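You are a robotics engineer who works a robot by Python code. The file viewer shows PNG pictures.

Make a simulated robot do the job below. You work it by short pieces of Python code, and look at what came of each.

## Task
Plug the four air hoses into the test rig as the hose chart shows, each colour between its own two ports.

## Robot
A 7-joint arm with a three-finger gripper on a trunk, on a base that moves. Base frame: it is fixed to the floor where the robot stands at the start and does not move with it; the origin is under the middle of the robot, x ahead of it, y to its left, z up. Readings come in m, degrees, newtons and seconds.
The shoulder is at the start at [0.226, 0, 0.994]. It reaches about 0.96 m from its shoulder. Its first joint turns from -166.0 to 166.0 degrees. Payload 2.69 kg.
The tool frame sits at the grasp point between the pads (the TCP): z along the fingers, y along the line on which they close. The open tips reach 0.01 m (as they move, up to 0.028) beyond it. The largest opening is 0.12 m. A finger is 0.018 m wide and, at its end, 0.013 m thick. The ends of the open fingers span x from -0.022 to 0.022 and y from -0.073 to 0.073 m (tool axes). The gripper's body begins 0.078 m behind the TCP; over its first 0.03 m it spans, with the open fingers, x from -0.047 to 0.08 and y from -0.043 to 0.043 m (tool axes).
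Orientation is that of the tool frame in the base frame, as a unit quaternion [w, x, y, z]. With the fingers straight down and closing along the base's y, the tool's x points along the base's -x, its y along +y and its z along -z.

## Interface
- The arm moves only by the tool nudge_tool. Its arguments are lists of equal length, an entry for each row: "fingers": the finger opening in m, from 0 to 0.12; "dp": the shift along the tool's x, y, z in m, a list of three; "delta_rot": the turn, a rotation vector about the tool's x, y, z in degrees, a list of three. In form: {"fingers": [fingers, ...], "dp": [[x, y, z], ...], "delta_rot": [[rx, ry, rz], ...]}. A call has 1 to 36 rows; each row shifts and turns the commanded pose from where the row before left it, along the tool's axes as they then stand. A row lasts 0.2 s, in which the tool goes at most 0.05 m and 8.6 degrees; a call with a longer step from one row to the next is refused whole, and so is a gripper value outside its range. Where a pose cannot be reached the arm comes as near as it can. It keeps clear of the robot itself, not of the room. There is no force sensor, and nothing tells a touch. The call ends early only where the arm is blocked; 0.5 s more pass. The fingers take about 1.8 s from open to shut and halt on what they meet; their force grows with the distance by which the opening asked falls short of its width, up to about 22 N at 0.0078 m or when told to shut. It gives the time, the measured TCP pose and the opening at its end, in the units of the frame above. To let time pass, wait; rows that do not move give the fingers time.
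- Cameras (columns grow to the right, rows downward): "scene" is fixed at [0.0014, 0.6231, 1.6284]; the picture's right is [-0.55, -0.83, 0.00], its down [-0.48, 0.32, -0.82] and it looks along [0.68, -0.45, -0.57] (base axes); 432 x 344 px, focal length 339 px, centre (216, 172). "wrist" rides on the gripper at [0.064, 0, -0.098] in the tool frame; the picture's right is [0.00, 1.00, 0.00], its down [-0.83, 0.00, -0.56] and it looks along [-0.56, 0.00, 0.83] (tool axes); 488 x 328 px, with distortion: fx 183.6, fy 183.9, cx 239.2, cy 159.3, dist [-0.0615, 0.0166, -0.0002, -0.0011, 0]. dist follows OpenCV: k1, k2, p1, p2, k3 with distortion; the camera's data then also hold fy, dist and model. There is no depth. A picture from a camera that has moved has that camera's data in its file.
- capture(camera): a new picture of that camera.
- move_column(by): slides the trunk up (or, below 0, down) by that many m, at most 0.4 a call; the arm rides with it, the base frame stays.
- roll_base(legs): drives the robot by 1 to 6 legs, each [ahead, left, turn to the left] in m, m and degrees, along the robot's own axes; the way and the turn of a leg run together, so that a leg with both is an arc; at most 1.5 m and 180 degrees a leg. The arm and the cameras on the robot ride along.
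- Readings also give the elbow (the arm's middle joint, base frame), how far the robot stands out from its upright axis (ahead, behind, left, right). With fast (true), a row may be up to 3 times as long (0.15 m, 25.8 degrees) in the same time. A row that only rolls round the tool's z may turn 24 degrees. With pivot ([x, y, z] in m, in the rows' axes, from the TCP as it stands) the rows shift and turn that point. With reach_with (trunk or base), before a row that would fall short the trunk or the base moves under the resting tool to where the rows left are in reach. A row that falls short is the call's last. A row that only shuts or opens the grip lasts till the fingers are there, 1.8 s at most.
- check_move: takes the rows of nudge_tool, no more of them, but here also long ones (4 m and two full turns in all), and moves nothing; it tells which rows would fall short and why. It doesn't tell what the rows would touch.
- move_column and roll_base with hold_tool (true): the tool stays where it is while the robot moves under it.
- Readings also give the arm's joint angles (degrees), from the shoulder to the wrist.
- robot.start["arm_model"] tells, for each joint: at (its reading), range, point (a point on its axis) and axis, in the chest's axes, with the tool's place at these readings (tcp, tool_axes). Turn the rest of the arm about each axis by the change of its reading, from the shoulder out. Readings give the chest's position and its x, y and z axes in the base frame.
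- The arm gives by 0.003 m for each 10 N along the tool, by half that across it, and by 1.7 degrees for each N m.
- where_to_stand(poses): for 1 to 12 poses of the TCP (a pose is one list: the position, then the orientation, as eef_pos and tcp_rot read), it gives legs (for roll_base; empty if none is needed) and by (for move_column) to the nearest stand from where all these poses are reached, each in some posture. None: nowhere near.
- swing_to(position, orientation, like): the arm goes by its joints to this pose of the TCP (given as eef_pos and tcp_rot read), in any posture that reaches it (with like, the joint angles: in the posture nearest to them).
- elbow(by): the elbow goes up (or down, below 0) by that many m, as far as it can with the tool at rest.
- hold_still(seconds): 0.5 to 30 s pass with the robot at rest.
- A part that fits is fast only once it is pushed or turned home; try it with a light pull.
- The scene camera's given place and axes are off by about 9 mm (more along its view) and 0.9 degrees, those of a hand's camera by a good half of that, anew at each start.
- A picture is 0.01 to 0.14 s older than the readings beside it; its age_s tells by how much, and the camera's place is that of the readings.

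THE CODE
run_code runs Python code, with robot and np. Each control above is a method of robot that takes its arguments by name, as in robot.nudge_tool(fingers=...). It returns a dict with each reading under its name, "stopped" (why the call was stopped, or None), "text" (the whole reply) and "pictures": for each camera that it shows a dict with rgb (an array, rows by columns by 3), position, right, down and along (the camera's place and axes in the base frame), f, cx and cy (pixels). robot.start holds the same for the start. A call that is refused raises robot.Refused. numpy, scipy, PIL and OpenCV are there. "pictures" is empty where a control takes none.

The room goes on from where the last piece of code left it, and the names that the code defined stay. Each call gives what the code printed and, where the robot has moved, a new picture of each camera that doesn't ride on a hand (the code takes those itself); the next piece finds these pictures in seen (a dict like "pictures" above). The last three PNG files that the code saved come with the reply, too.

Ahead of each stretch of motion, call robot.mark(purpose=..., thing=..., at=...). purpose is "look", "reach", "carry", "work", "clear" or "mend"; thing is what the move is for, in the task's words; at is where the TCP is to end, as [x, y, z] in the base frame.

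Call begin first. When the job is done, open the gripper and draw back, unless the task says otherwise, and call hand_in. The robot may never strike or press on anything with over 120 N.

Request:
begin()

```text
The code runs in /workdir/runs/start0.
t: 0.0
eef_pos: [0.4541, -0.365, 1.0]
tcp_rot: [0.0, 0.0, 1.0, 0.001]
finger_gap: 0.1198
joint angles: [114.6, 108.0, -66.5, 105.1, 114.5, -106.6, -2.1]
elbow: [0.1165, -0.3205, 1.1226]
trunk travel left (down, up): [-0.571, 0.042]
robot x, y, heading: [0.0032, 0.0022, 0.1]
stands out: [0.501, 0.306, 0.306, 0.447]
chest position: [0.1252, 0.0002, 0.9945]
chest axes: [[1.0, 0.0, 0.0], [0.0, 1.0, 0.0], [0.0, 0.0, 1.0]]
at 0 s; pictures: scene
```

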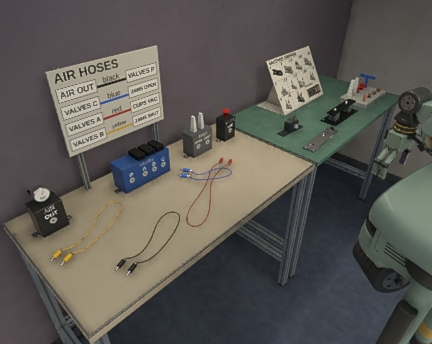

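```python
import numpy as np, cv2
from PIL import Image
s=robot.start
for k,v in s.items():
    if k!='pictures': print(k,':',v)
for k,v in s['pictures'].items():
    print(k,{a:b for a,b in v.items() if a!='rgb'})
im=s['pictures']['scene']['rgb']
Image.fromarray(im).resize((1728,1376),Image.LANCZOS).save('s0.png')
r=robot.capture(camera='wrist')
print(r['text'])
p=r['pictures']['wrist']
print({a:b for a,b in p.items() if a!='rgb'})
Image.fromarray(p['rgb']).resize((976,656),Image.LANCZOS).save('w0.png')
```

```text
stopped : None
text : t: 0.0
eef_pos: [0.4541, -0.365, 1.0]
tcp_rot: [0.0, 0.0, 1.0, 0.001]
finger_gap: 0.1198
joint angles: [114.6, 108.0, -66.5, 105.1, 114.5, -106.6, -2.1]
elbow: [0.1165, -0.3205, 1.1226]
trunk travel left (down, up): [-0.571, 0.042]
robot x, y, heading: [0.0032, 0.0022, 0.1]
stands out: [0.501, 0.306, 0.306, 0.447]
chest position: [0.1252, 0.0002, 0.9945]
chest axes: [[1.0, 0.0, 0.0], [0.0, 1.0, 0.0], [0.0, 0.0, 1.0]]
t : 0.0
eef_pos : [0.4541, -0.365, 1.0]
tcp_rot : [0.0, 0.0, 1.0, 0.001]
finger_gap : 0.1198
joint angles : [114.6, 108.0, -66.5, 105.1, 114.5, -106.6, -2.1]
elbow : [0.1165, -0.3205, 1.1226]
trunk travel left (down, up) : [-0.571, 0.042]
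robot x, y, heading : [0.0032, 0.0022, 0.1]
stands out : [0.501, 0.306, 0.306, 0.447]
chest position : [0.1252, 0.0002, 0.9945]
chest axes : [[1.0, 0.0, 0.0], [0.0, 1.0, 0.0], [0.0, 0.0, 1.0]]
arm_model : {'at': [114.62, 108.0, -66.5, 105.13, 114.48, -106.57, -2.06], 'range': [[-164.0, 164.0], [-66.0, 124.0], [-147.0, 147.0], [2.0, 147.0], [-164.0, 164.0], [-115.0, 115.0], [-172.0, 172.0]], 'point': [[0.1, 0.0, 0.1], [0.1, 0.0, 0.0], [0.0572, -0.0934, 0.0334], [-0.0114, -0.3208, 0.1246], [0.0936, -0.3568, 0.1715], [0.328, -0.3653, 0.2414], [0.3281, -0.3653, 0.1714]], 'axis': [[0.0, 0.0, -1.0], [-0.9091, 0.4166, 0.0], [-0.3962, -0.8646, 0.309], [-0.2444, 0.4237, 0.8722], [0.9578, -0.035, 0.2854], [-0.0366, -0.9993, 0.0001], [0.0002, -0.0001, -1.0]], 'slides': [False, False, False, False, False, False, False], 'tcp': [0.3281, -0.3654, 0.006], 'tool_axes': [[-1.0, 0.0006, -0.0002], [0.0006, 1.0, -0.0001], [0.0002, -0.0001, -1.0]]}
scene {'position': array([1.4000e-03, 6.2310e-01, 1.6284e+00]), 'right': array([-0.5519, -0.8339,  0.    ]), 'down': array([-0.479 ,  0.3171, -0.8186]), 'along': array([ 0.6826, -0.4518, -0.5744]), 'f': 339.2, 'cx': 216.0, 'cy': 172.0, 'age_s': 0.034}
wrist {'position': array([ 0.3918, -0.3659,  1.098 ]), 'right': array([-3.5e-03,  1.0e+00,  6.0e-04]), 'down': array([0.831 , 0.0026, 0.5562]), 'along': array([ 0.5562,  0.0025, -0.831 ]), 'f': 183.6, 'cx': 239.2, 'cy': 159.3, 'fy': 183.9, 'dist': array([-0.0615,  0.0166, -0.0002, -0.0011,  0.    ]), 'model': 'radial', 'age_s': 0.036}
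taken
{'position': array([ 0.3918, -0.3659,  1.098 ]), 'right': array([-3.5e-03,  1.0e+00,  6.0e-04]), 'down': array([0.831 , 0.0026, 0.5562]), 'along': array([ 0.5562,  0.0025, -0.831 ]), 'f': 183.6, 'cx': 239.2, 'cy': 159.3, 'fy': 183.9, 'dist': array([-0.0615,  0.0166, -0.0002, -0.0011,  0.    ]), 'model': 'radial', 'age_s': 0.036}
at 0 s; pictures: s0.png, w0.png
```

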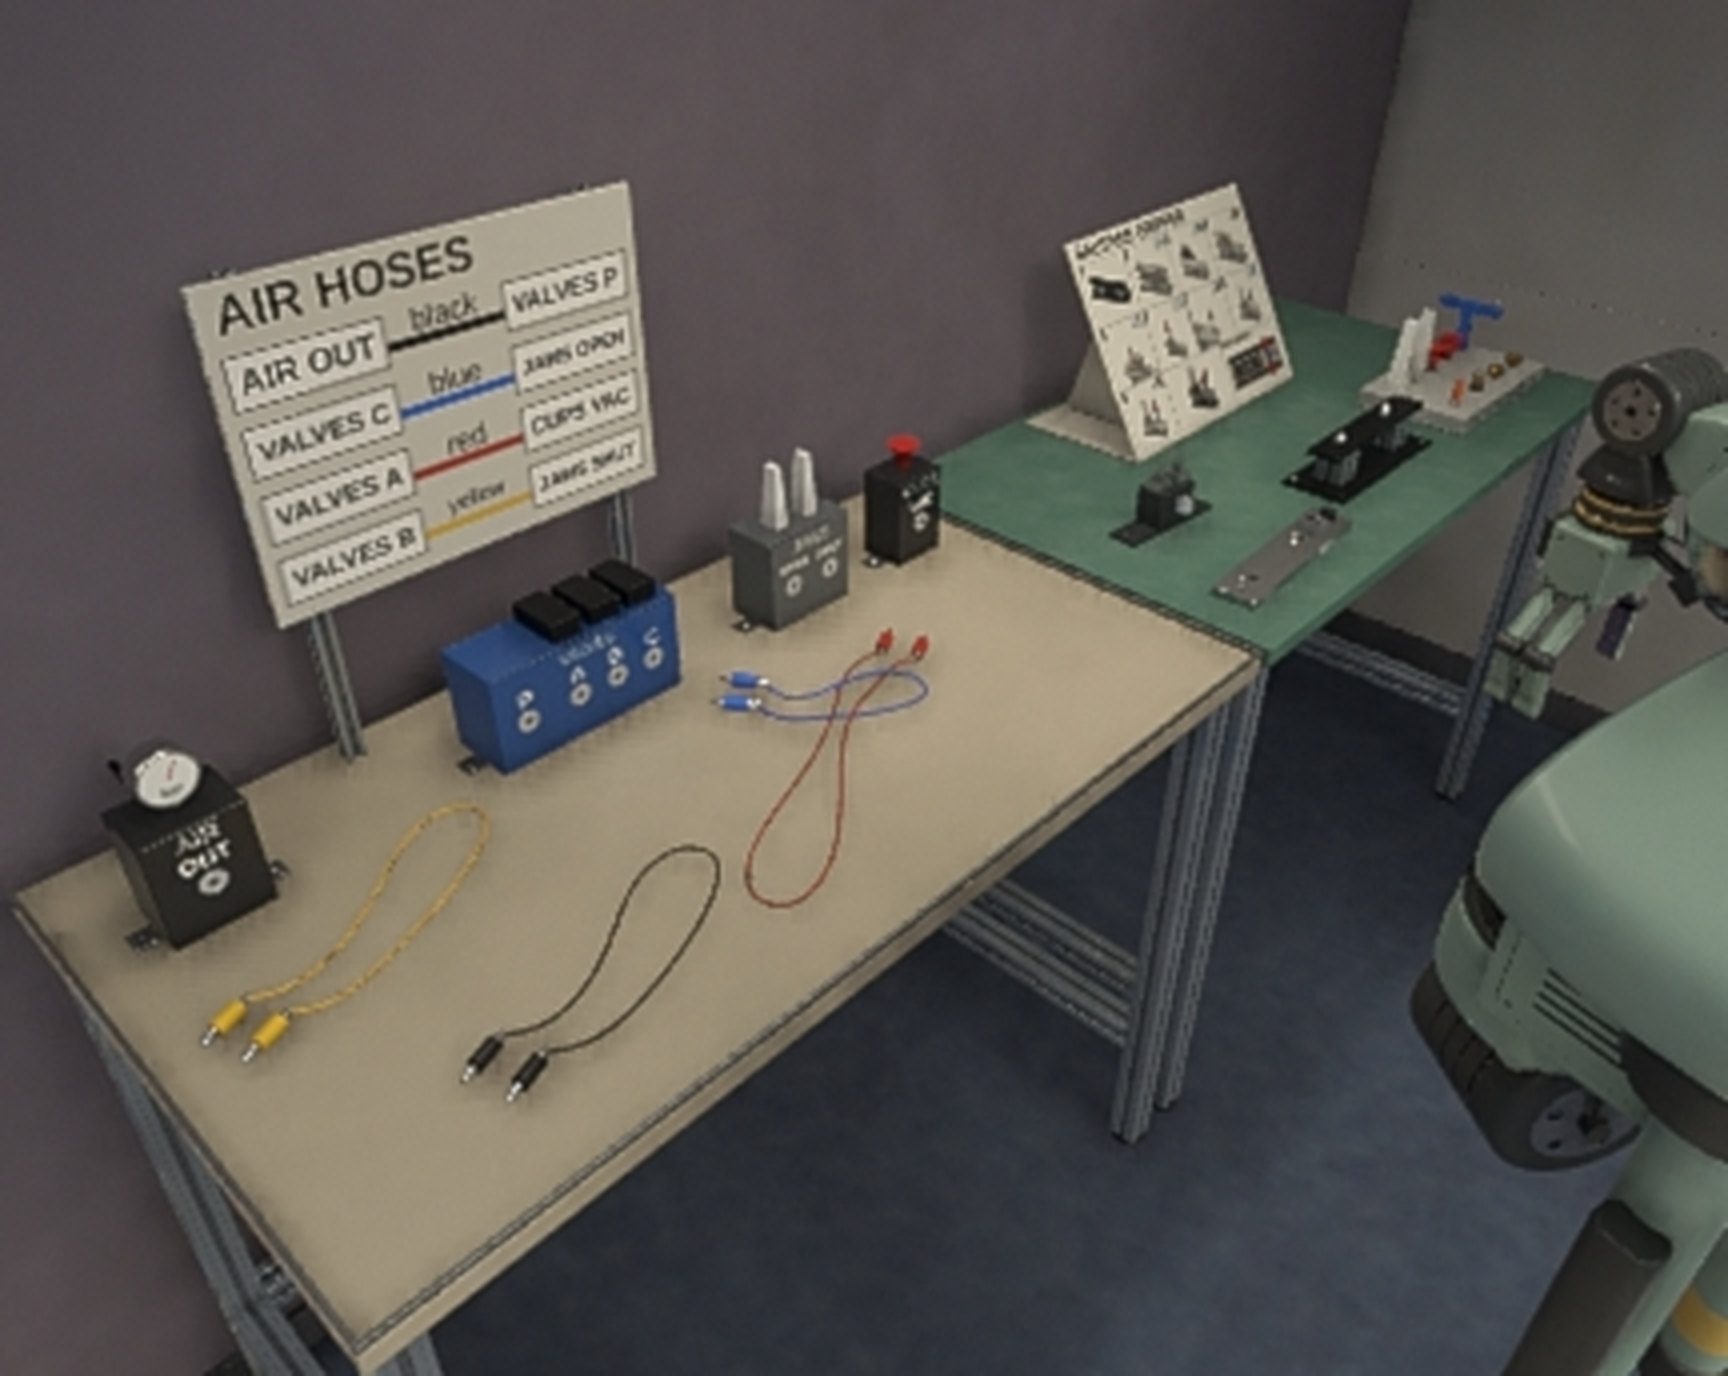

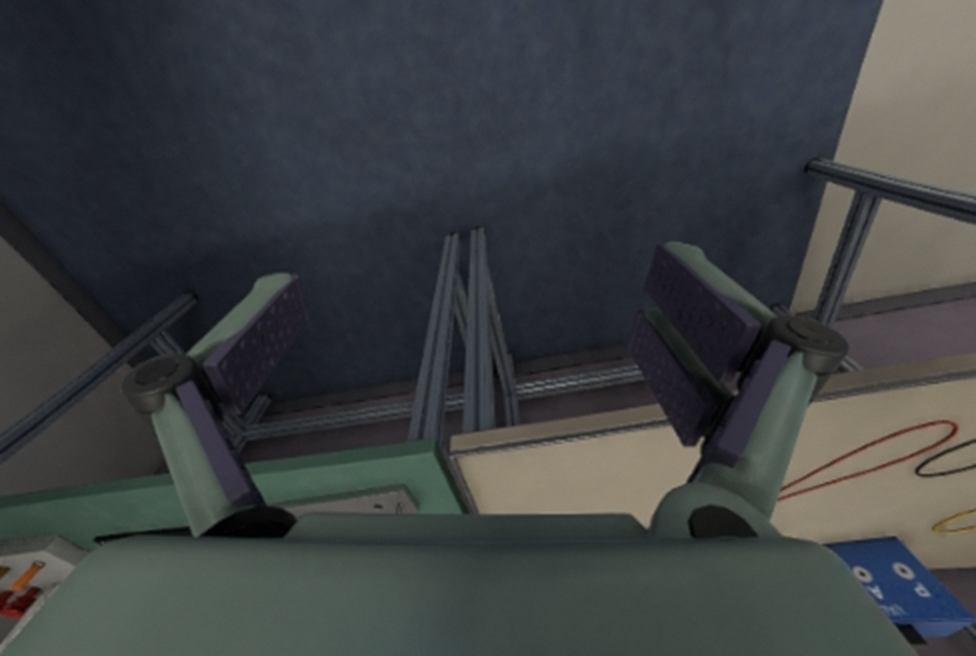

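```python
from scipy.spatial.transform import Rotation as Rot
np.set_printoptions(precision=4,suppress=True)
def ray(p,u,v):
    if 'dist' in p:
        K=np.array([[p['f'],0,p['cx']],[0,p['fy'],p['cy']],[0,0,1]])
        x,y=cv2.undistortPointsIter(np.array([[[u,v]]],float),K,np.array(p['dist']),None,None,(3,50,1e-9))[0,0]
    else:
        x=(u-p['cx'])/p['f'];y=(v-p['cy'])/p['f']
    d=p['along']+x*p['right']+y*p['down']
    return np.array(p['position']),d/np.linalg.norm(d)
def proj(p,P):
    P=np.atleast_2d(P)-p['position']
    x=P@p['right'];y=P@p['down'];z=P@p['along']
    x=x/z;y=y/z
    if 'dist' in p:
        k1,k2,p1,p2,k3=p['dist'];r2=x*x+y*y
        g=1+k1*r2+k2*r2*r2
        xd=x*g+2*p1*x*y+p2*(r2+2*x*x);yd=y*g+p1*(r2+2*y*y)+2*p2*x*y
        return np.c_[p['f']*xd+p['cx'],p['fy']*yd+p['cy']]
    return np.c_[p['f']*x+p['cx'],p['f']*y+p['cy']]
def onz(p,u,v,z):
    o,d=ray(p,u,v);return o+d*(z-o[2])/d[2]
def tri(obs):
    A=np.zeros((3,3));b=np.zeros(3);rs=[]
    for p,u,v in obs:
        o,d=ray(p,u,v);M=np.eye(3)-np.outer(d,d);A+=M;b+=M@o;rs.append((o,M))
    X=np.linalg.solve(A,b)
    return X,[np.linalg.norm(M@(X-o)) for o,M in rs]
def crop(p,u0,v0,u1,v1,k,name,grid=10,gain=1.0):
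    im=p['rgb'] if isinstance(p,dict) else p
    c=im[v0:v1,u0:u1]
    c=np.clip(c.astype(float)*gain,0,255).astype(np.uint8)
    c=cv2.resize(c,None,fx=k,fy=k,interpolation=cv2.INTER_CUBIC)
    c=np.ascontiguousarray(c)
    if grid:
        for u in range((u0+grid-1)//grid*grid,u1,grid):
            x=int((u-u0+0.5)*k);cv2.line(c,(x,0),(x,8),(0,255,0),1);cv2.putText(c,str(u),(x-10,20),0,0.35,(0,255,0),1)
        for v in range((v0+grid-1)//grid*grid,v1,grid):
            y=int((v-v0+0.5)*k);cv2.line(c,(0,y),(8,y),(0,255,0),1);cv2.putText(c,str(v),(10,y+4),0,0.35,(0,255,0),1)
    if name: Image.fromarray(c).save(name)
    return c
S0=s['pictures']['scene'];W0=p
for nm,a,b in [('corner',(1262/4,657/4),(451/2,436/2)),('P',(529/4,720/4),(904/2,571/2)),('A',(580/4,694/4),(863/2,575/2)),('redloop',(775/4,905/4),(957/2,428/2))]:
    print(nm,tri([(S0,a[0]-.5,a[1]-.5),(W0,b[0]-.5,b[1]-.5)]))
crop(S0,100,100,250,210,9,'a.png')
crop(S0,10,170,190,290,8,'b.png')
crop(S0,40,40,170,160,9,'c.png')
```

```text
corner (array([ 0.7729, -0.4016,  0.8094]), [np.float64(0.011787129671352413), np.float64(0.011787129671352236)])
P (array([1.0361, 0.3194, 0.8652]), [np.float64(0.004506060832160841), np.float64(0.00450606083216088)])
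A (array([1.0498, 0.2617, 0.8654]), [np.float64(0.0039664609130457915), np.float64(0.003966460913045744)])
redloop (array([0.7393, 0.2265, 0.8193]), [np.float64(0.0013745280528780078), np.float64(0.0013745280528783355)])
at 0 s; pictures: a.png, b.png, c.png
```

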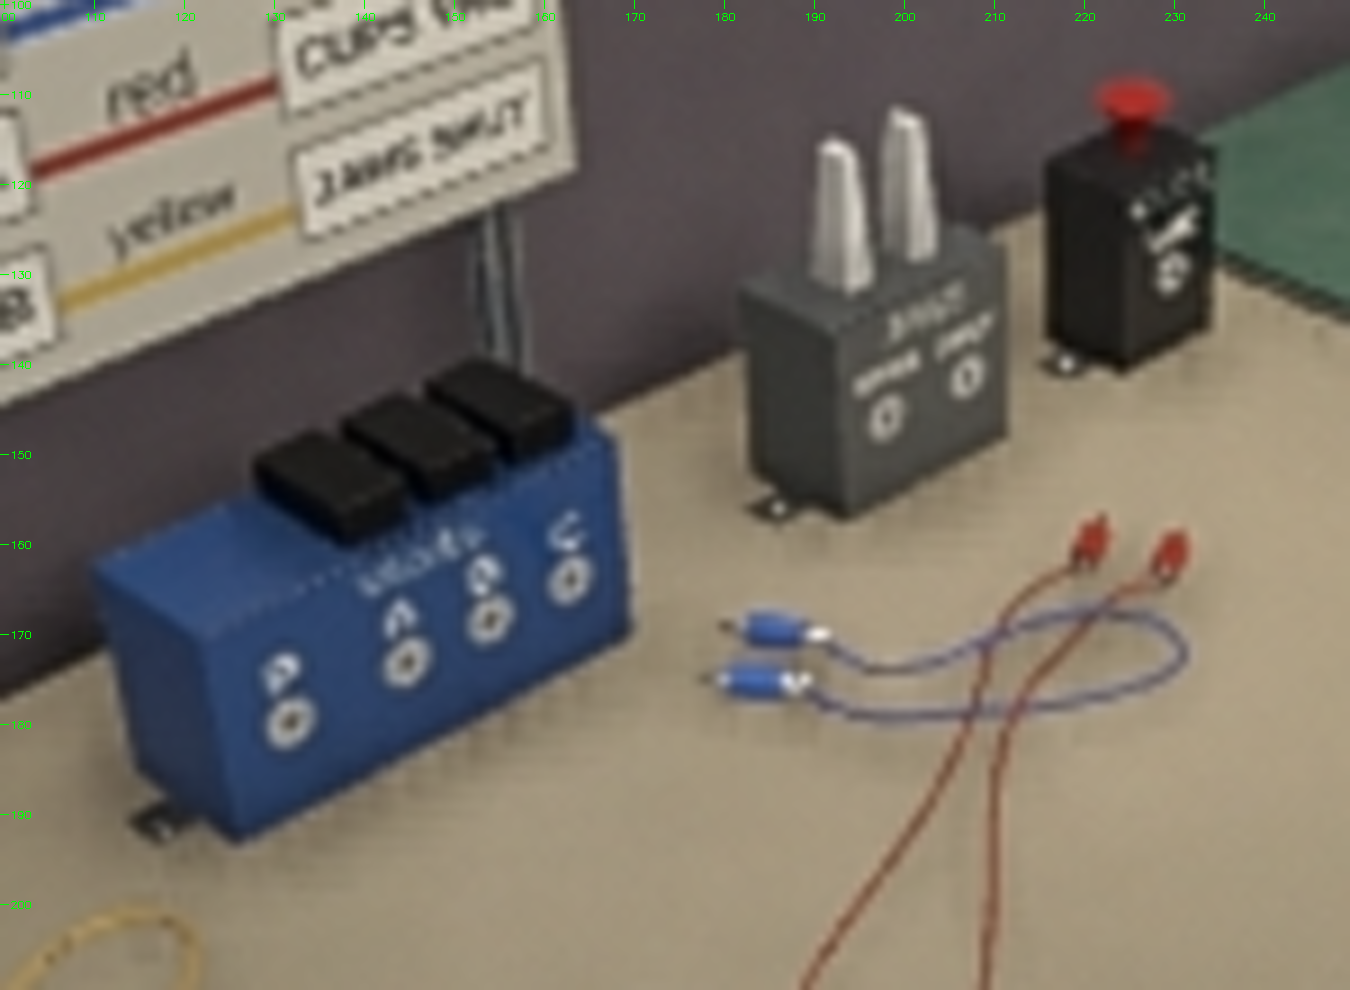

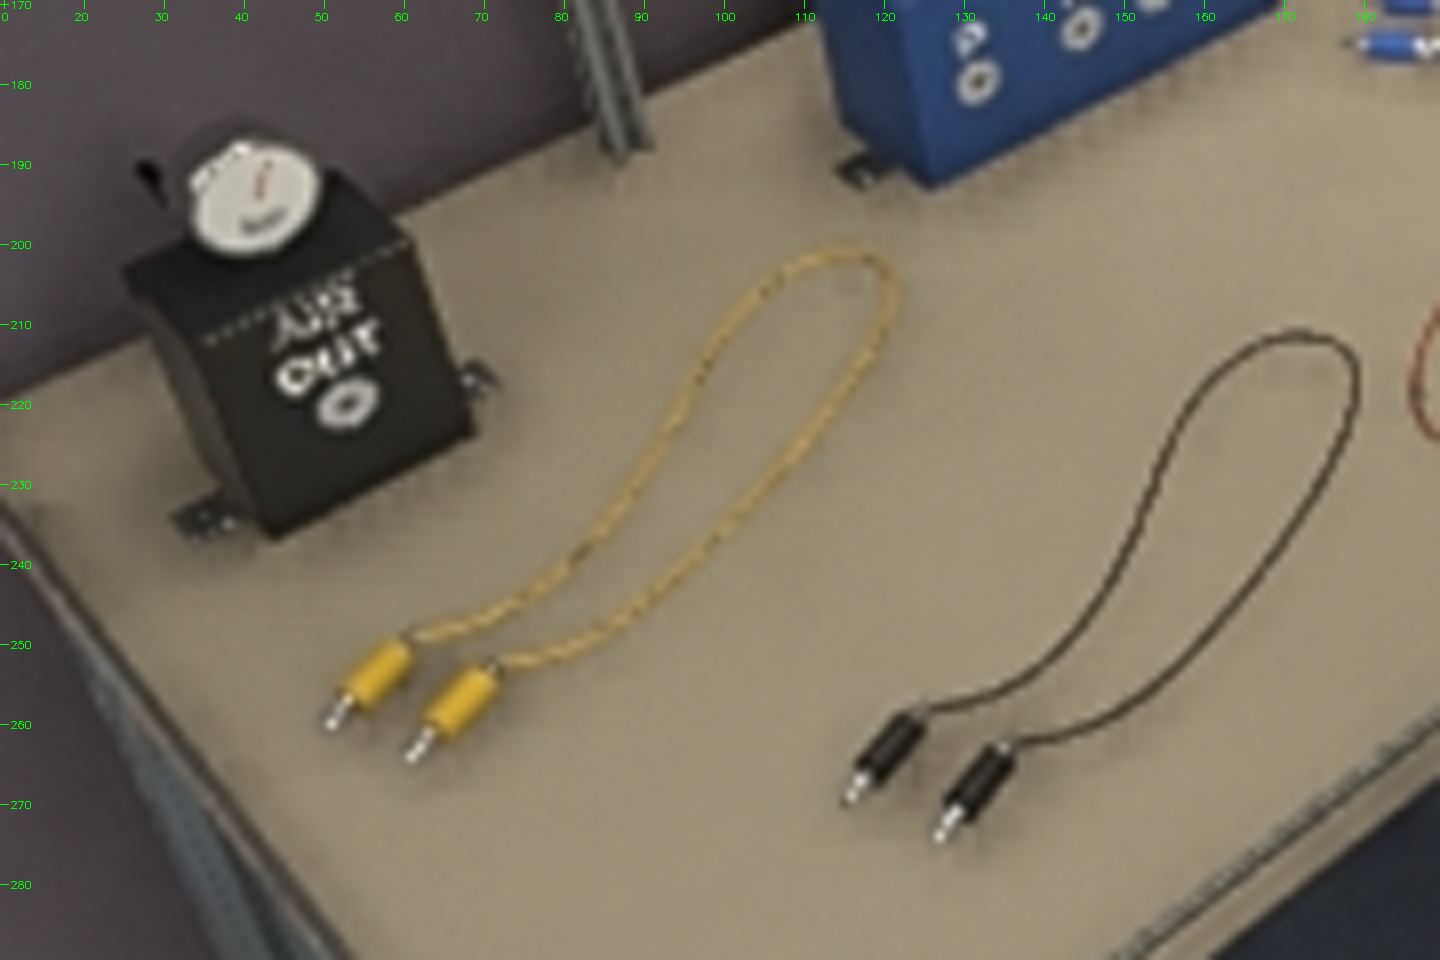

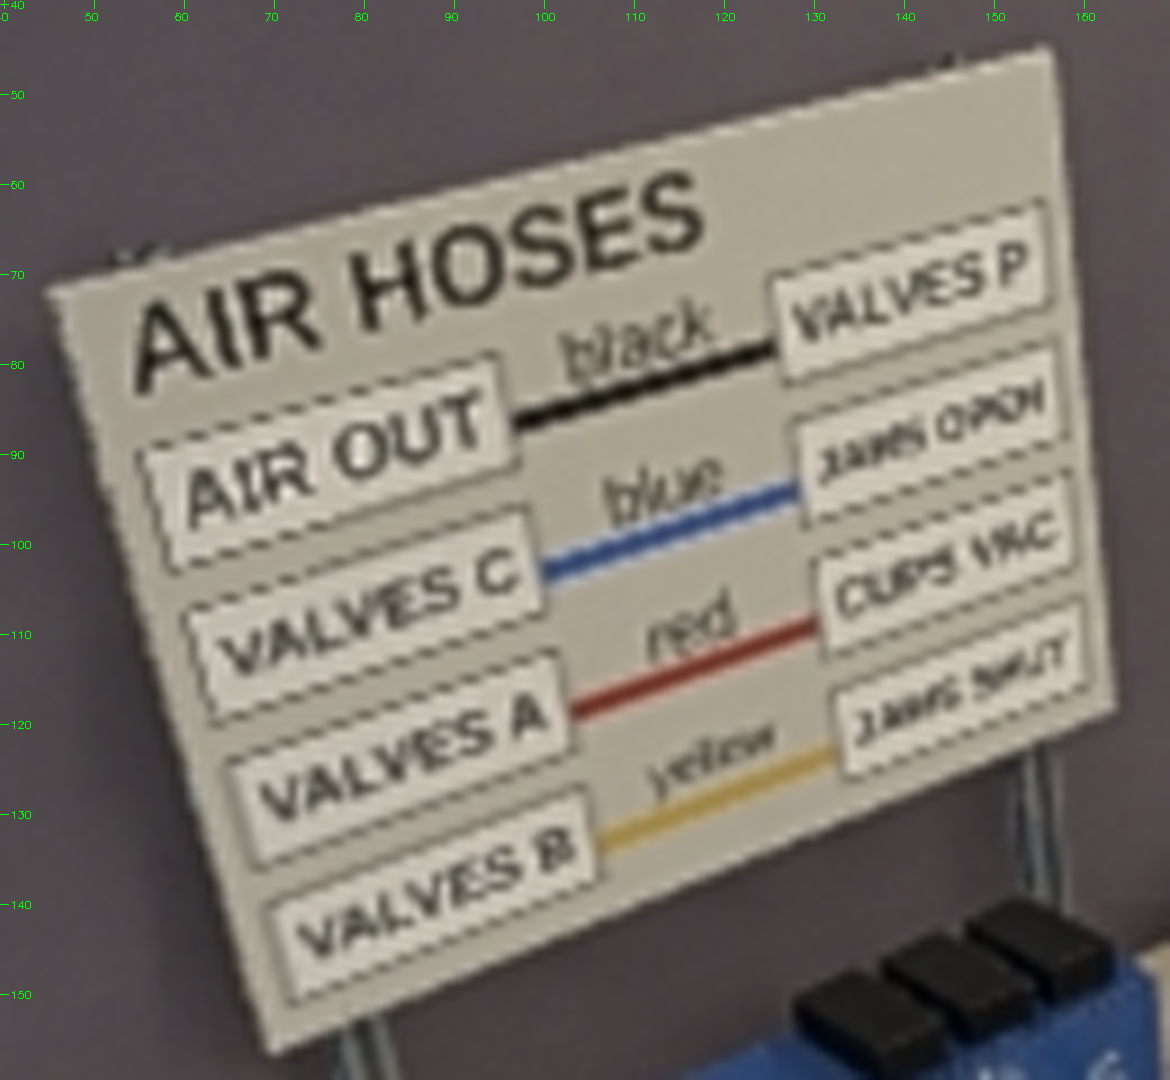

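```python
zt=0.815
pts={'tblFR':(315,164),'tblFL':(90,338),'tblBL':(3,224),'tblBack':(150,152.5),
'air_bl':(43.5,237),'air_br':(68.5,223.5),'val_bl':(126,193),'val_br':(169.5,170),'jaw_bl':(193.5,157),'jaw_br':(211.5,148),'cup_bl':(224.5,141),'cup_br':(234,136),'post1':(87,189)}
for k,(u,v) in pts.items(): print(k,onz(S0,u,v,zt))
for k,(u,v) in {'AIR':(53,220),'P':(131.7,179.5),'A':(144.5,173),'B':(153.8,168.5),'C':(162.7,163.8),'OPEN':(197.8,145.8),'SHUT':(207,141.5),'VAC':(229.7,130)}.items(): print(k,onz(S0,u,v,0.865))
plugs={'y1':[(50.5,260.5),(56.5,254),(61,249.5)],'y2':[(60.5,264.5),(67,257.5),(72,252.5)],'k1':[(115,270),(120.5,263),(125,258)],'k2':[(126.5,274.5),(131.5,267.5),(135.5,262.5)],
'b1':[(179.5,169),(185.5,169.5),(191.5,170)],'b2':[(177.5,175),(183.5,175),(189.5,175.5)],'r1':[(222,156.5),(220.8,159.5),(219.5,162.5)],'r2':[(230.5,158),(229.5,161),(228.5,164)]}
for k,l in plugs.items():
    P=[onz(S0,u,v,zt+0.008) for u,v in l];d=P[0]-P[2]
    print(k,P[1],'len',np.linalg.norm(d).round(3),'head',np.degrees(np.arctan2(d[1],d[0])).round(0))
# top view
def topview(p,z,x0,x1,y0,y1,res=0.001):
    xs=np.arange(x1,x0,-res);ys=np.arange(y1,y0,-res)
    X,Y=np.meshgrid(xs,ys,indexing='ij')
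    uv=proj(p,np.c_[X.ravel(),Y.ravel(),np.full(X.size,z)]).astype(np.float32)
    im=cv2.remap(p['rgb'],uv[:,0].reshape(X.shape),uv[:,1].reshape(X.shape),cv2.INTER_CUBIC)
    st=0.1 if res>=0.0007 else 0.02
    for x in np.arange(np.ceil(x0/st)*st,x1,st):
        r=int((x1-x)/res);cv2.line(im,(0,r),(12,r),(0,255,0),1);cv2.putText(im,'%.2f'%x,(14,r+4),0,0.4,(0,255,0),1)
    for y in np.arange(np.ceil(y0/st)*st,y1,st):
        c=int((y1-y)/res);cv2.line(im,(c,0),(c,12),(0,255,0),1);cv2.putText(im,'%.2f'%y,(c-14,26),0,0.4,(0,255,0),1)
    return im
Image.fromarray(topview(S0,zt,0.4,1.35,-0.55,0.95)).save('top.png')
```

```text
tblFR [ 0.7822 -0.4065  0.815 ]
tblFL [0.5463 0.6341 0.815 ]
tblBL [1.1121 0.7631 0.815 ]
tblBack [1.2624 0.1484 0.815 ]
air_bl [0.9708 0.6599 0.815 ]
air_br [0.9908 0.5753 0.815 ]
val_bl [1.0416 0.3486 0.815 ]
val_br [1.0883 0.1385 0.815 ]
jaw_bl [1.1204 0.0027 0.815 ]
jaw_br [ 1.1413 -0.1063  0.815 ]
cup_bl [ 1.1615 -0.1937  0.815 ]
cup_br [ 1.1762 -0.2607  0.815 ]
post1 [1.1493 0.4661 0.815 ]
AIR [0.9747 0.6162 0.865 ]
P [1.044 0.317 0.865]
A [1.0569 0.259  0.865 ]
B [1.0653 0.2155 0.865 ]
C [1.0763 0.171  0.865 ]
OPEN [ 1.1203 -0.0214  0.865 ]
SHUT [ 1.1299 -0.0754  0.865 ]
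VAC [ 1.1627 -0.2237  0.865 ]
y1 [0.8631 0.6408 0.823 ] len 0.046 head 127.0
y2 [0.8311 0.6174 0.823 ] len 0.05 head 125.0
k1 [0.7211 0.4893 0.823 ] len 0.049 head 123.0
k2 [0.6871 0.4682 0.823 ] len 0.047 head 125.0
b1 [1.044  0.0858 0.823 ] len 0.051 head 48.0
b2 [1.014 0.112 0.823] len 0.049 head 52.0
r1 [ 1.0261 -0.0803  0.823 ] len 0.049 head -47.0
r2 [ 0.9954 -0.105   0.823 ] len 0.049 head -46.0
at 0 s; pictures: top.png
```

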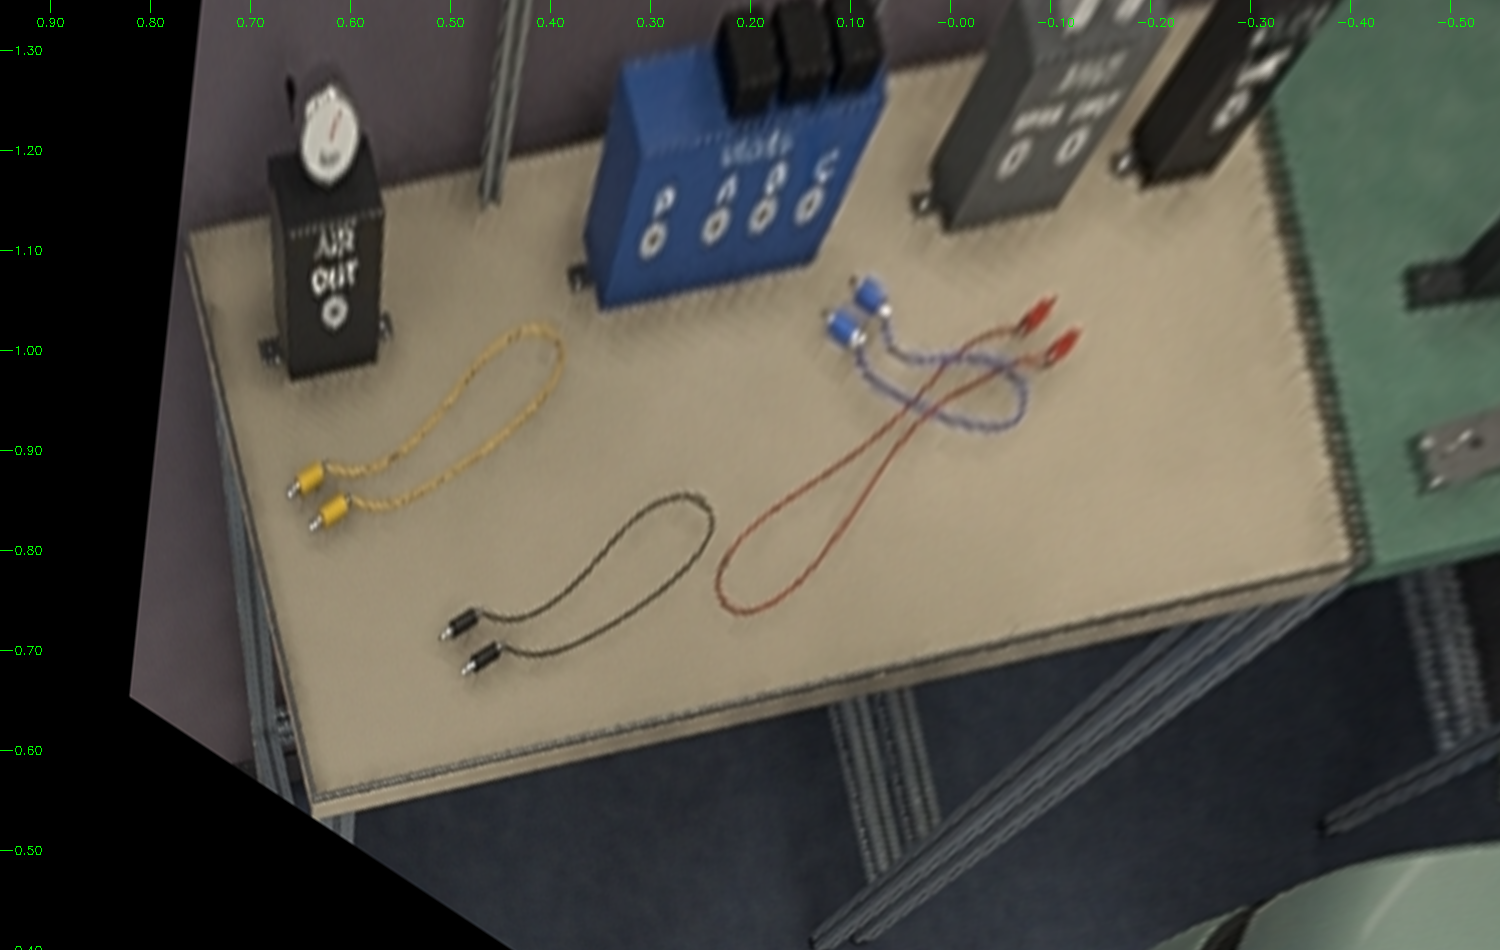

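```python
import time, pickle
from scipy.spatial.transform import Slerp
def q2R(q): return Rot.from_quat([q[1],q[2],q[3],q[0]]).as_matrix()
def R2q(R):
    q=Rot.from_matrix(R).as_quat();return [float(q[3]),float(q[0]),float(q[1]),float(q[2])]
def toolR(head,tilt=0.0,roll=0.0):
    # head: heading (deg) of the plug's tip = tool -x ; tilt: fingers lean forward
    R0=np.diag([-1.,1,-1])
    return Rot.from_euler('z',head,degrees=True).as_matrix()@Rot.from_euler('x',roll,degrees=True).as_matrix()@Rot.from_euler('y',-tilt,degrees=True).as_matrix()@R0
print(toolR(0,10))
LOG=[]
def show(r):
    print('t',r['t'],'pos',r['eef_pos'],'rot',r['tcp_rot'],'gap',r['finger_gap'],'stopped',r['stopped'])
    print('  q',r['joint angles'],'elbow',r['elbow'],'base',r['robot x, y, heading'],'chest',r['chest position'])
robot.mark(purpose='reach',thing='blue hose',at=[1.014,0.112,0.845])
r=robot.roll_base(legs=[[0.345,0,13]])
print(r['text'])
last=r
W=[]
def snap(tag=''):
    c=robot.capture(camera='wrist');p=c['pictures']['wrist']
    p=dict(p);p['tcp']=np.array(last['eef_pos']);p['R']=q2R(last['tcp_rot']);p['tag']=tag;p['gap']=last['finger_gap'];p['q']=last['joint angles']
    if 'CP' in globals(): p['CP']=CP.copy();p['CR']=CR.copy()
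    W.append(p);print('snap',len(W)-1,tag)
    return p
p=snap('after drive')
print(p['position'],p['right'],p['down'],p['along'])
crop(p,0,0,488,328,3,'w.png',grid=20)
```

```text
[[-0.9848  0.      0.1736]
 [ 0.      1.      0.    ]
 [-0.1736  0.     -0.9848]]
t: 2.5
eef_pos: [0.8685, -0.2113, 0.9998]
tcp_rot: [0.0, -0.115, 0.993, 0.0]
finger_gap: 0.1198
joint angles: [114.6, 108.0, -66.5, 105.1, 114.5, -106.6, -2.1]
elbow: [0.5298, -0.2435, 1.1194]
trunk travel left (down, up): [-0.571, 0.042]
robot x, y, heading: [0.3458, 0.0392, 13.5]
stands out: [0.501, 0.306, 0.306, 0.447]
chest position: [0.4649, 0.0701, 0.9952]
chest axes: [[0.9731, 0.2304, -0.0004], [-0.2304, 0.9731, 0.0], [0.0004, 0.0001, 1.0]]
snap 0 after drive
[ 0.8079 -0.2261  1.0983] [-0.2341  0.9722 -0.    ] [0.8085 0.1947 0.5553] [ 0.5399  0.13   -0.8317]
at 2 s; pictures: scene, w.png
```

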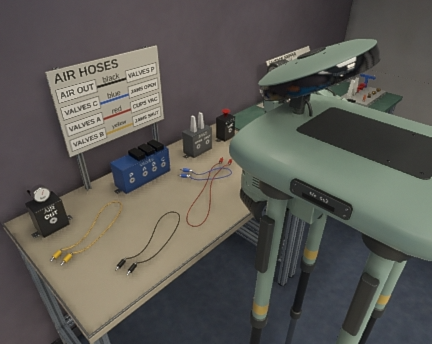

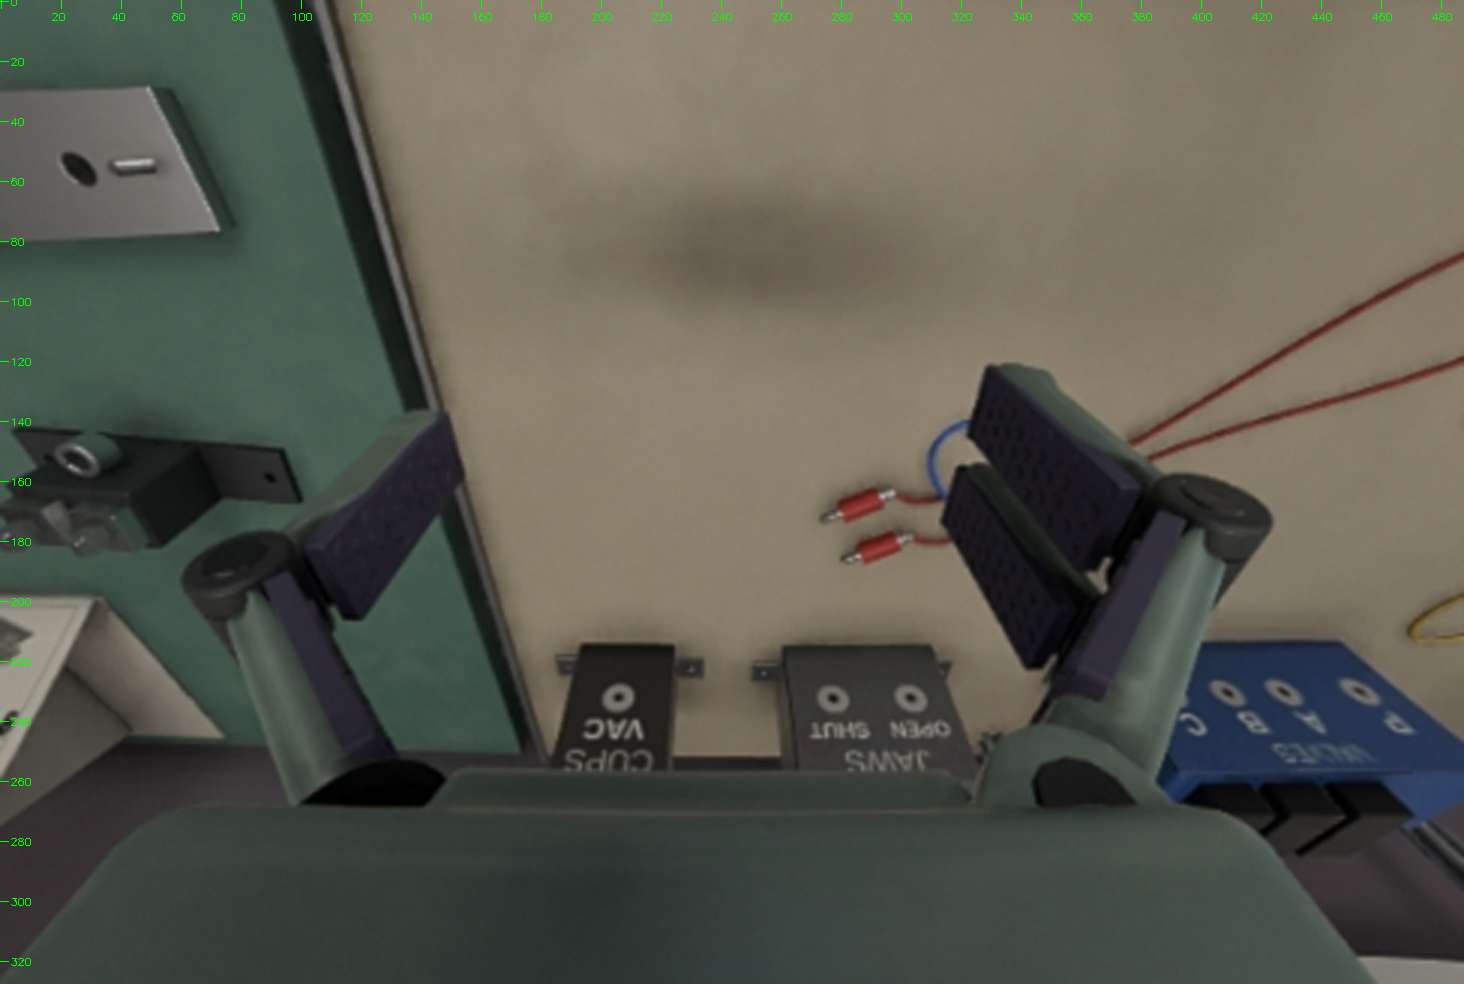

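```python
p=W[0]
crop(p,260,135,340,200,14,'a.png',gain=1.4)
crop(p,180,200,488,270,5,'b.png',gain=1.4)
obs={'VAC':((229.7,130),(205.7,232)),'SHUT':((207,141.5),(277.3,232.3)),'OPEN':((197.8,145.8),(303,232)),'B':((153.8,168.5),(408.7,230.3)),'A':((144.5,173),(427.5,230.2)),'P':((131.7,179.5),(453,230)),
'r1':((220.8,159.5),(293,181.7)),'r2':((229.5,161),(286.3,167.3)),'val_bl':((126,193),(446,213)),'jaw_bl':((193.5,157),(310,214.5)),'jaw_br':((211.5,148),(260,215)),'cup_bl':((224.5,141),(224,214.5))}
for k,(a,b) in obs.items(): print(k,*tri([(S0,*a),(p,*b)]))
CP=np.array(last['eef_pos']);CR=q2R(last['tcp_rot'])
def rows_from(poses,P0=None,R0=None):
    P=CP if P0 is None else P0;R=CR if R0 is None else R0
    f=[];dp=[];dr=[]
    for (P1,R1,g) in poses:
        dp.append([float(x) for x in R.T@(P1-P)]);dr.append([float(x) for x in Rot.from_matrix(R.T@R1).as_rotvec(degrees=True)]);f.append(float(g));P,R=P1,R1
    return dict(fingers=f,dp=dp,delta_rot=dr)
c=robot.check_move(**rows_from([(np.array([1.0,0.1,0.92]),toolR(50),0.03),(np.array([1.014,0.112,0.845]),toolR(50),0.03),(np.array([1.04,0.165,0.885]),toolR(13),0.03),(np.array([1.13,-0.23,0.885]),toolR(13),0.03),(np.array([0.86,0.64,0.9]),toolR(126),0.03),(np.array([0.95,0.61,0.885]),toolR(13),0.03),(np.array([0.69,0.47,0.845]),toolR(126),0.03)]))
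print(c)
```

```text
VAC [ 1.1499 -0.2153  0.8709] [np.float64(0.0021741272309851152), np.float64(0.002174127230984763)]
SHUT [ 1.1187 -0.0694  0.8696] [np.float64(0.0024949729530089823), np.float64(0.002494972953008812)]
OPEN [ 1.1078 -0.0155  0.8694] [np.float64(0.0034045614258665265), np.float64(0.003404561425866354)]
B [1.056  0.2181 0.8679] [np.float64(0.003061858068557368), np.float64(0.0030618580685572725)]
A [1.0468 0.2615 0.8682] [np.float64(0.0033548857433383437), np.float64(0.0033548857433383025)]
P [1.0335 0.3192 0.8683] [np.float64(0.003520316623648736), np.float64(0.0035203166236487276)]
r1 [ 1.0096 -0.0709  0.8326] [np.float64(0.00279198168321449), np.float64(0.002791981683214424)]
r2 [ 0.9805 -0.0962  0.832 ] [np.float64(0.0025351293456167467), np.float64(0.00253512934561682)]
val_bl [1.0278 0.3511 0.8207] [np.float64(0.004067551076436267), np.float64(0.004067551076436618)]
jaw_bl [1.1    0.0122 0.8251] [np.float64(0.003884413760317132), np.float64(0.003884413760316819)]
jaw_br [ 1.1289 -0.0995  0.8213] [np.float64(0.002140244242451616), np.float64(0.002140244242451396)]
cup_bl [ 1.1417 -0.1812  0.8258] [np.float64(0.0025888644143235826), np.float64(0.002588864414323575)]
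{'stopped': None, 'text': 'every row is in reach', 'every row is in reach': '', 'pictures': {}}
at 2 s; pictures: scene, a.png, b.png
```

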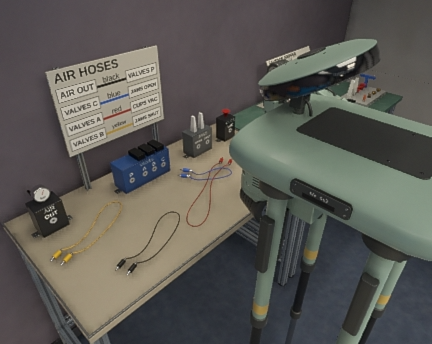

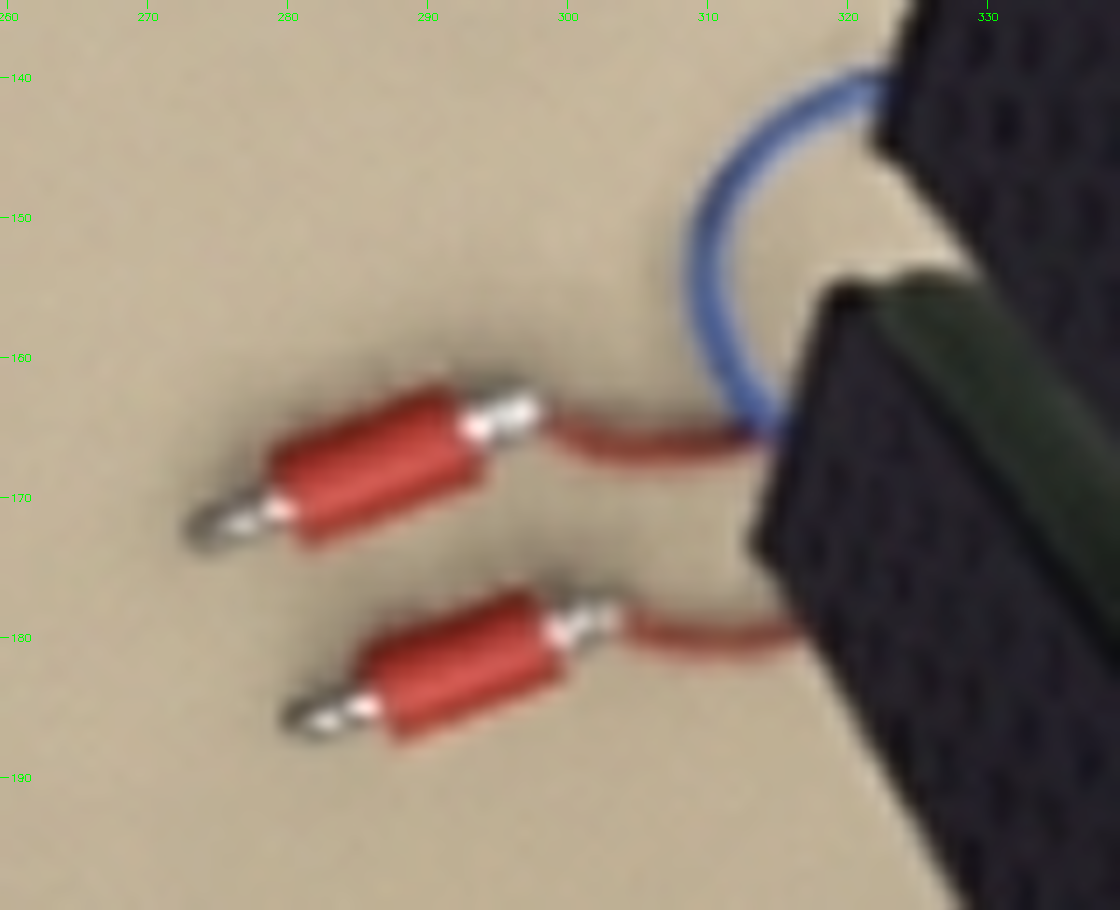

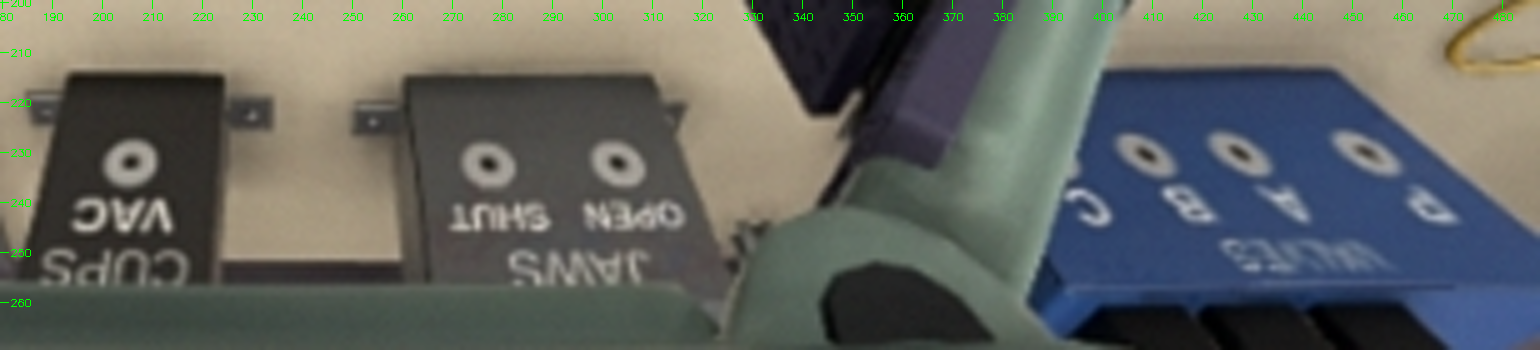

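```python
from scipy.interpolate import PchipInterpolator
CG=0.12
CH=np.array([13.2,0.,0.])  # heading, tilt, roll as commanded
def plan(wps,v=0.04,w=16.0,minrows=2,ease=True):
    # wps: list of (pos,head,gap[,tilt[,roll]])
    Q=[np.r_[CP,CH,CG]]
    for wp in wps:
        Q.append(np.r_[wp[0],wp[1],wp[3] if len(wp)>3 else 0.,wp[4] if len(wp)>4 else 0.,wp[2]])
    Q=np.array(Q)
    def cost(D): return np.maximum.reduce([np.linalg.norm(D[:,:3],axis=1)/v,np.abs(D[:,3])/w,np.linalg.norm(D[:,4:6],axis=1)/5,np.abs(D[:,6])/0.014,np.full(len(D),1e-6)])
    t=np.r_[0,np.cumsum(cost(np.diff(Q,axis=0)))]
    f=PchipInterpolator(t,Q)
    tt=np.linspace(0,t[-1],600);QQ=f(tt);ss=np.r_[0,np.cumsum(cost(np.diff(QQ,axis=0)))];L=ss[-1]
    ramp=min(1.5,L) if ease else 0
    n=max(minrows,int(np.ceil(L+ramp)))
    x=np.linspace(0,n,2001);vel=np.minimum(1,np.minimum(x+1e-6,n-x+1e-6)/max(min(1.5,n/2),1e-6)) if ease else np.ones_like(x)
    c=np.r_[0,np.cumsum((vel[1:]+vel[:-1])/2)];c=c/c[-1]*L
    sq=np.interp(np.arange(1,n+1),x,c)
    out=f(np.interp(sq,ss,tt));out[-1]=Q[-1]
    return out
def toposes(out): return [(q[:3].copy(),toolR(*q[3:6]),float(np.clip(q[6],0,0.12))) for q in out]
def limit_ok(rows):
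    for d,a in zip(rows['dp'],rows['delta_rot']):
        a=np.array(a)
        if np.linalg.norm(d)>0.05: return False
        if np.linalg.norm(a)>8.6 and not(np.linalg.norm(a[:2])<1e-3 and abs(a[2])<24 and np.linalg.norm(d)<1e-6): return False
    return True
def go(wps,v=0.04,w=8.0,minrows=2,ease=True,check=True,extra=0):
    global CP,CR,CG,CH,last
    out=plan(wps,v,w,minrows,ease)
    if extra: out=np.vstack([out]+[out[-1:]]*extra)
    assert len(out)<=36,len(out)
    rows=rows_from(toposes(out))
    assert limit_ok(rows),rows
    if check:
        c=robot.check_move(**rows)
        if 'every row is in reach' not in c['text']:
            print('CHECK:',c['text']);return None
    r=robot.nudge_tool(**rows);last=r
    CP=out[-1][:3].copy();CH=out[-1][3:6].copy();CR=toolR(*CH);CG=float(out[-1][6])
    show(r)
    e=Rot.from_matrix(q2R(r['tcp_rot'])@CR.T).as_rotvec(degrees=True)
    print('  rows',len(out),'meas-cmd mm',(np.array(r['eef_pos'])-CP)*1000,'deg',e)
    LOG.append((CP.copy(),CH.copy(),CG,r['eef_pos'],r['tcp_rot'],r['finger_gap']))
    return r
CR=toolR(13.3);CH=np.array([13.3,0,0]);CP=np.array([0.8685,-0.2113,0.9998])
robot.mark(purpose='reach',thing='blue hose plug',at=[0.993,0.111,0.853])
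r=go([(np.array([0.985,0.102,0.945]),50,0.045)])
print(r['text'])
p=snap('over b2')
print(p['position'],p['right'],p['down'],p['along'])
crop(p,0,0,488,328,3,'w.png',grid=20,gain=1.2)
```

```text
t 5.1 pos [0.9869, 0.1035, 0.9451] rot [-0.002, -0.423, 0.906, 0.001] gap 0.0443 stopped None
  q [72.7, 111.8, -75.2, 111.4, 115.9, -95.1, 6.1] elbow [0.7609, -0.1798, 1.135] base [0.3463, 0.0393, 13.5] chest [0.4675, 0.0697, 0.9934]
  rows 10 meas-cmd mm [1.9 1.5 0.1] deg [0.007  0.2562 0.0546]
t: 5.1
eef_pos: [0.9869, 0.1035, 0.9451]
tcp_rot: [-0.002, -0.423, 0.906, 0.001]
finger_gap: 0.0443
joint angles: [72.7, 111.8, -75.2, 111.4, 115.9, -95.1, 6.1]
elbow: [0.7609, -0.1798, 1.135]
joints allow a turn about the tool's z of: [30.0, -180.0]
trunk travel left (down, up): [-0.571, 0.042]
robot x, y, heading: [0.3463, 0.0393, 13.5]
stands out: [0.693, 0.306, 0.306, 0.381]
chest position: [0.4675, 0.0697, 0.9934]
chest axes: [[0.9731, 0.2305, 0.0001], [-0.2305, 0.9731, -0.0001], [-0.0001, 0.0, 1.0]]
snap 1 over b2
[0.9456 0.0532 1.0434] [-0.7681  0.6405  0.0018] [0.5343 0.6391 0.5533] [ 0.3532  0.426  -0.8329]
at 5 s; pictures: scene, w.png
```

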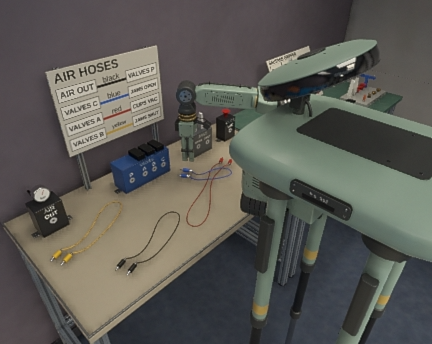

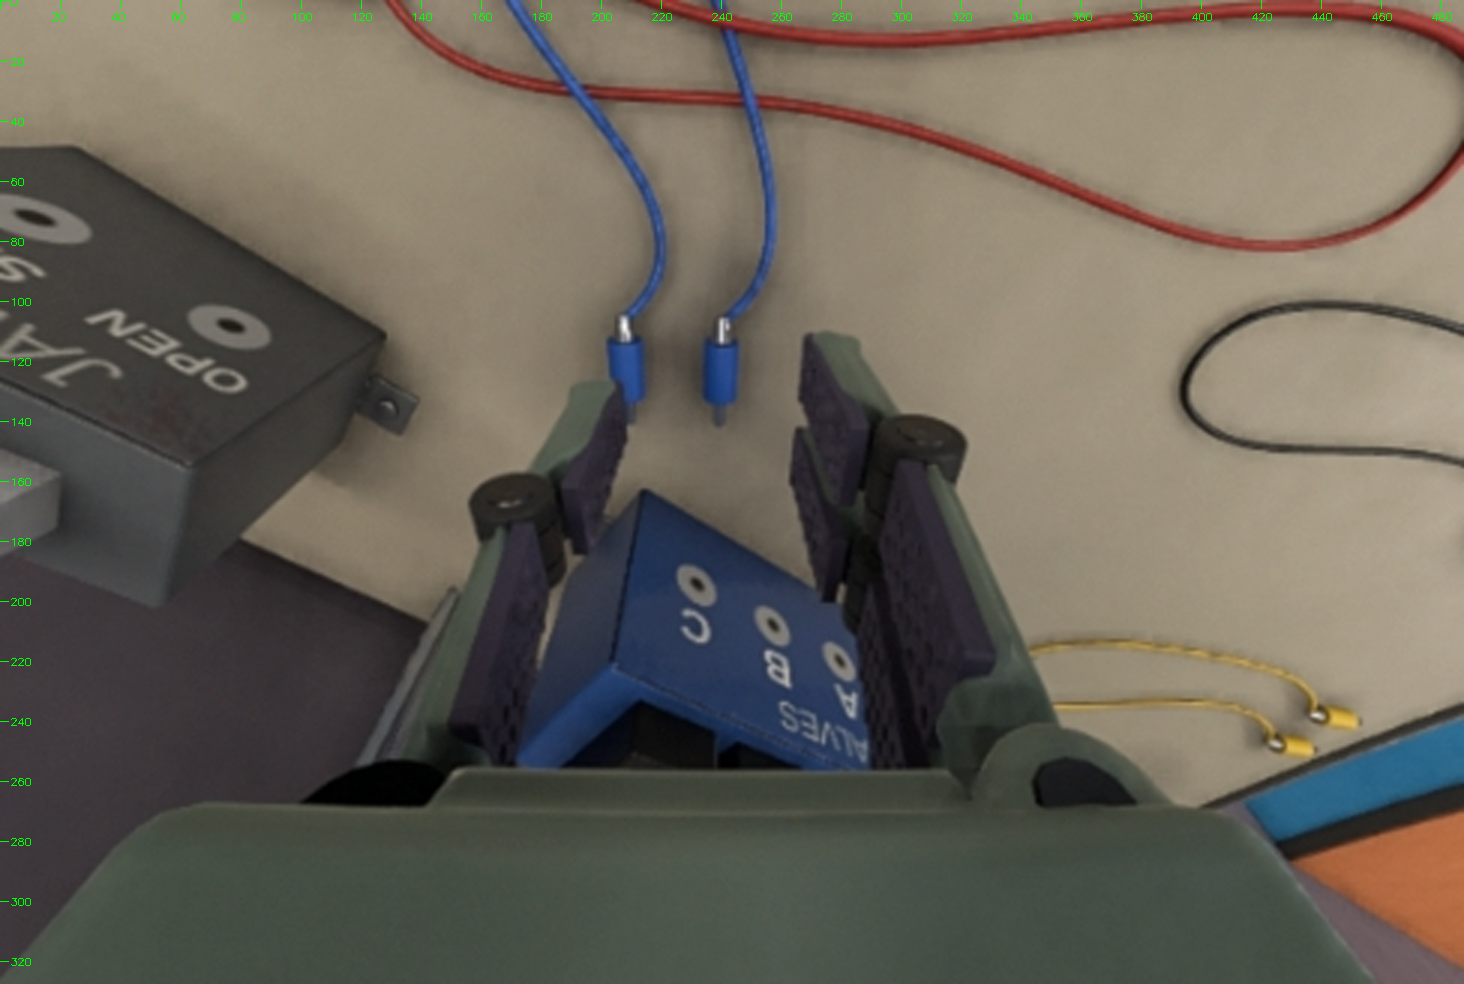

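```python
p=W[1]
crop(p,150,0,290,150,8,'a.png',gain=1.3)
crop(p,0,55,140,160,9,'b.png',gain=1.3)
crop(p,200,155,300,240,12,'c.png',gain=1.3)
for a in [30,45,60,100,-80]:
    print(a,robot.check_move(fingers=[0.045],dp=[[0,0,0]],delta_rot=[[0,0,a]])['text'])
```

```text
30 every row is in reach
45 every row is in reach
60 every row is in reach
100 every row is in reach
-80 every row is in reach
at 5 s; pictures: scene, a.png, b.png, c.png
```

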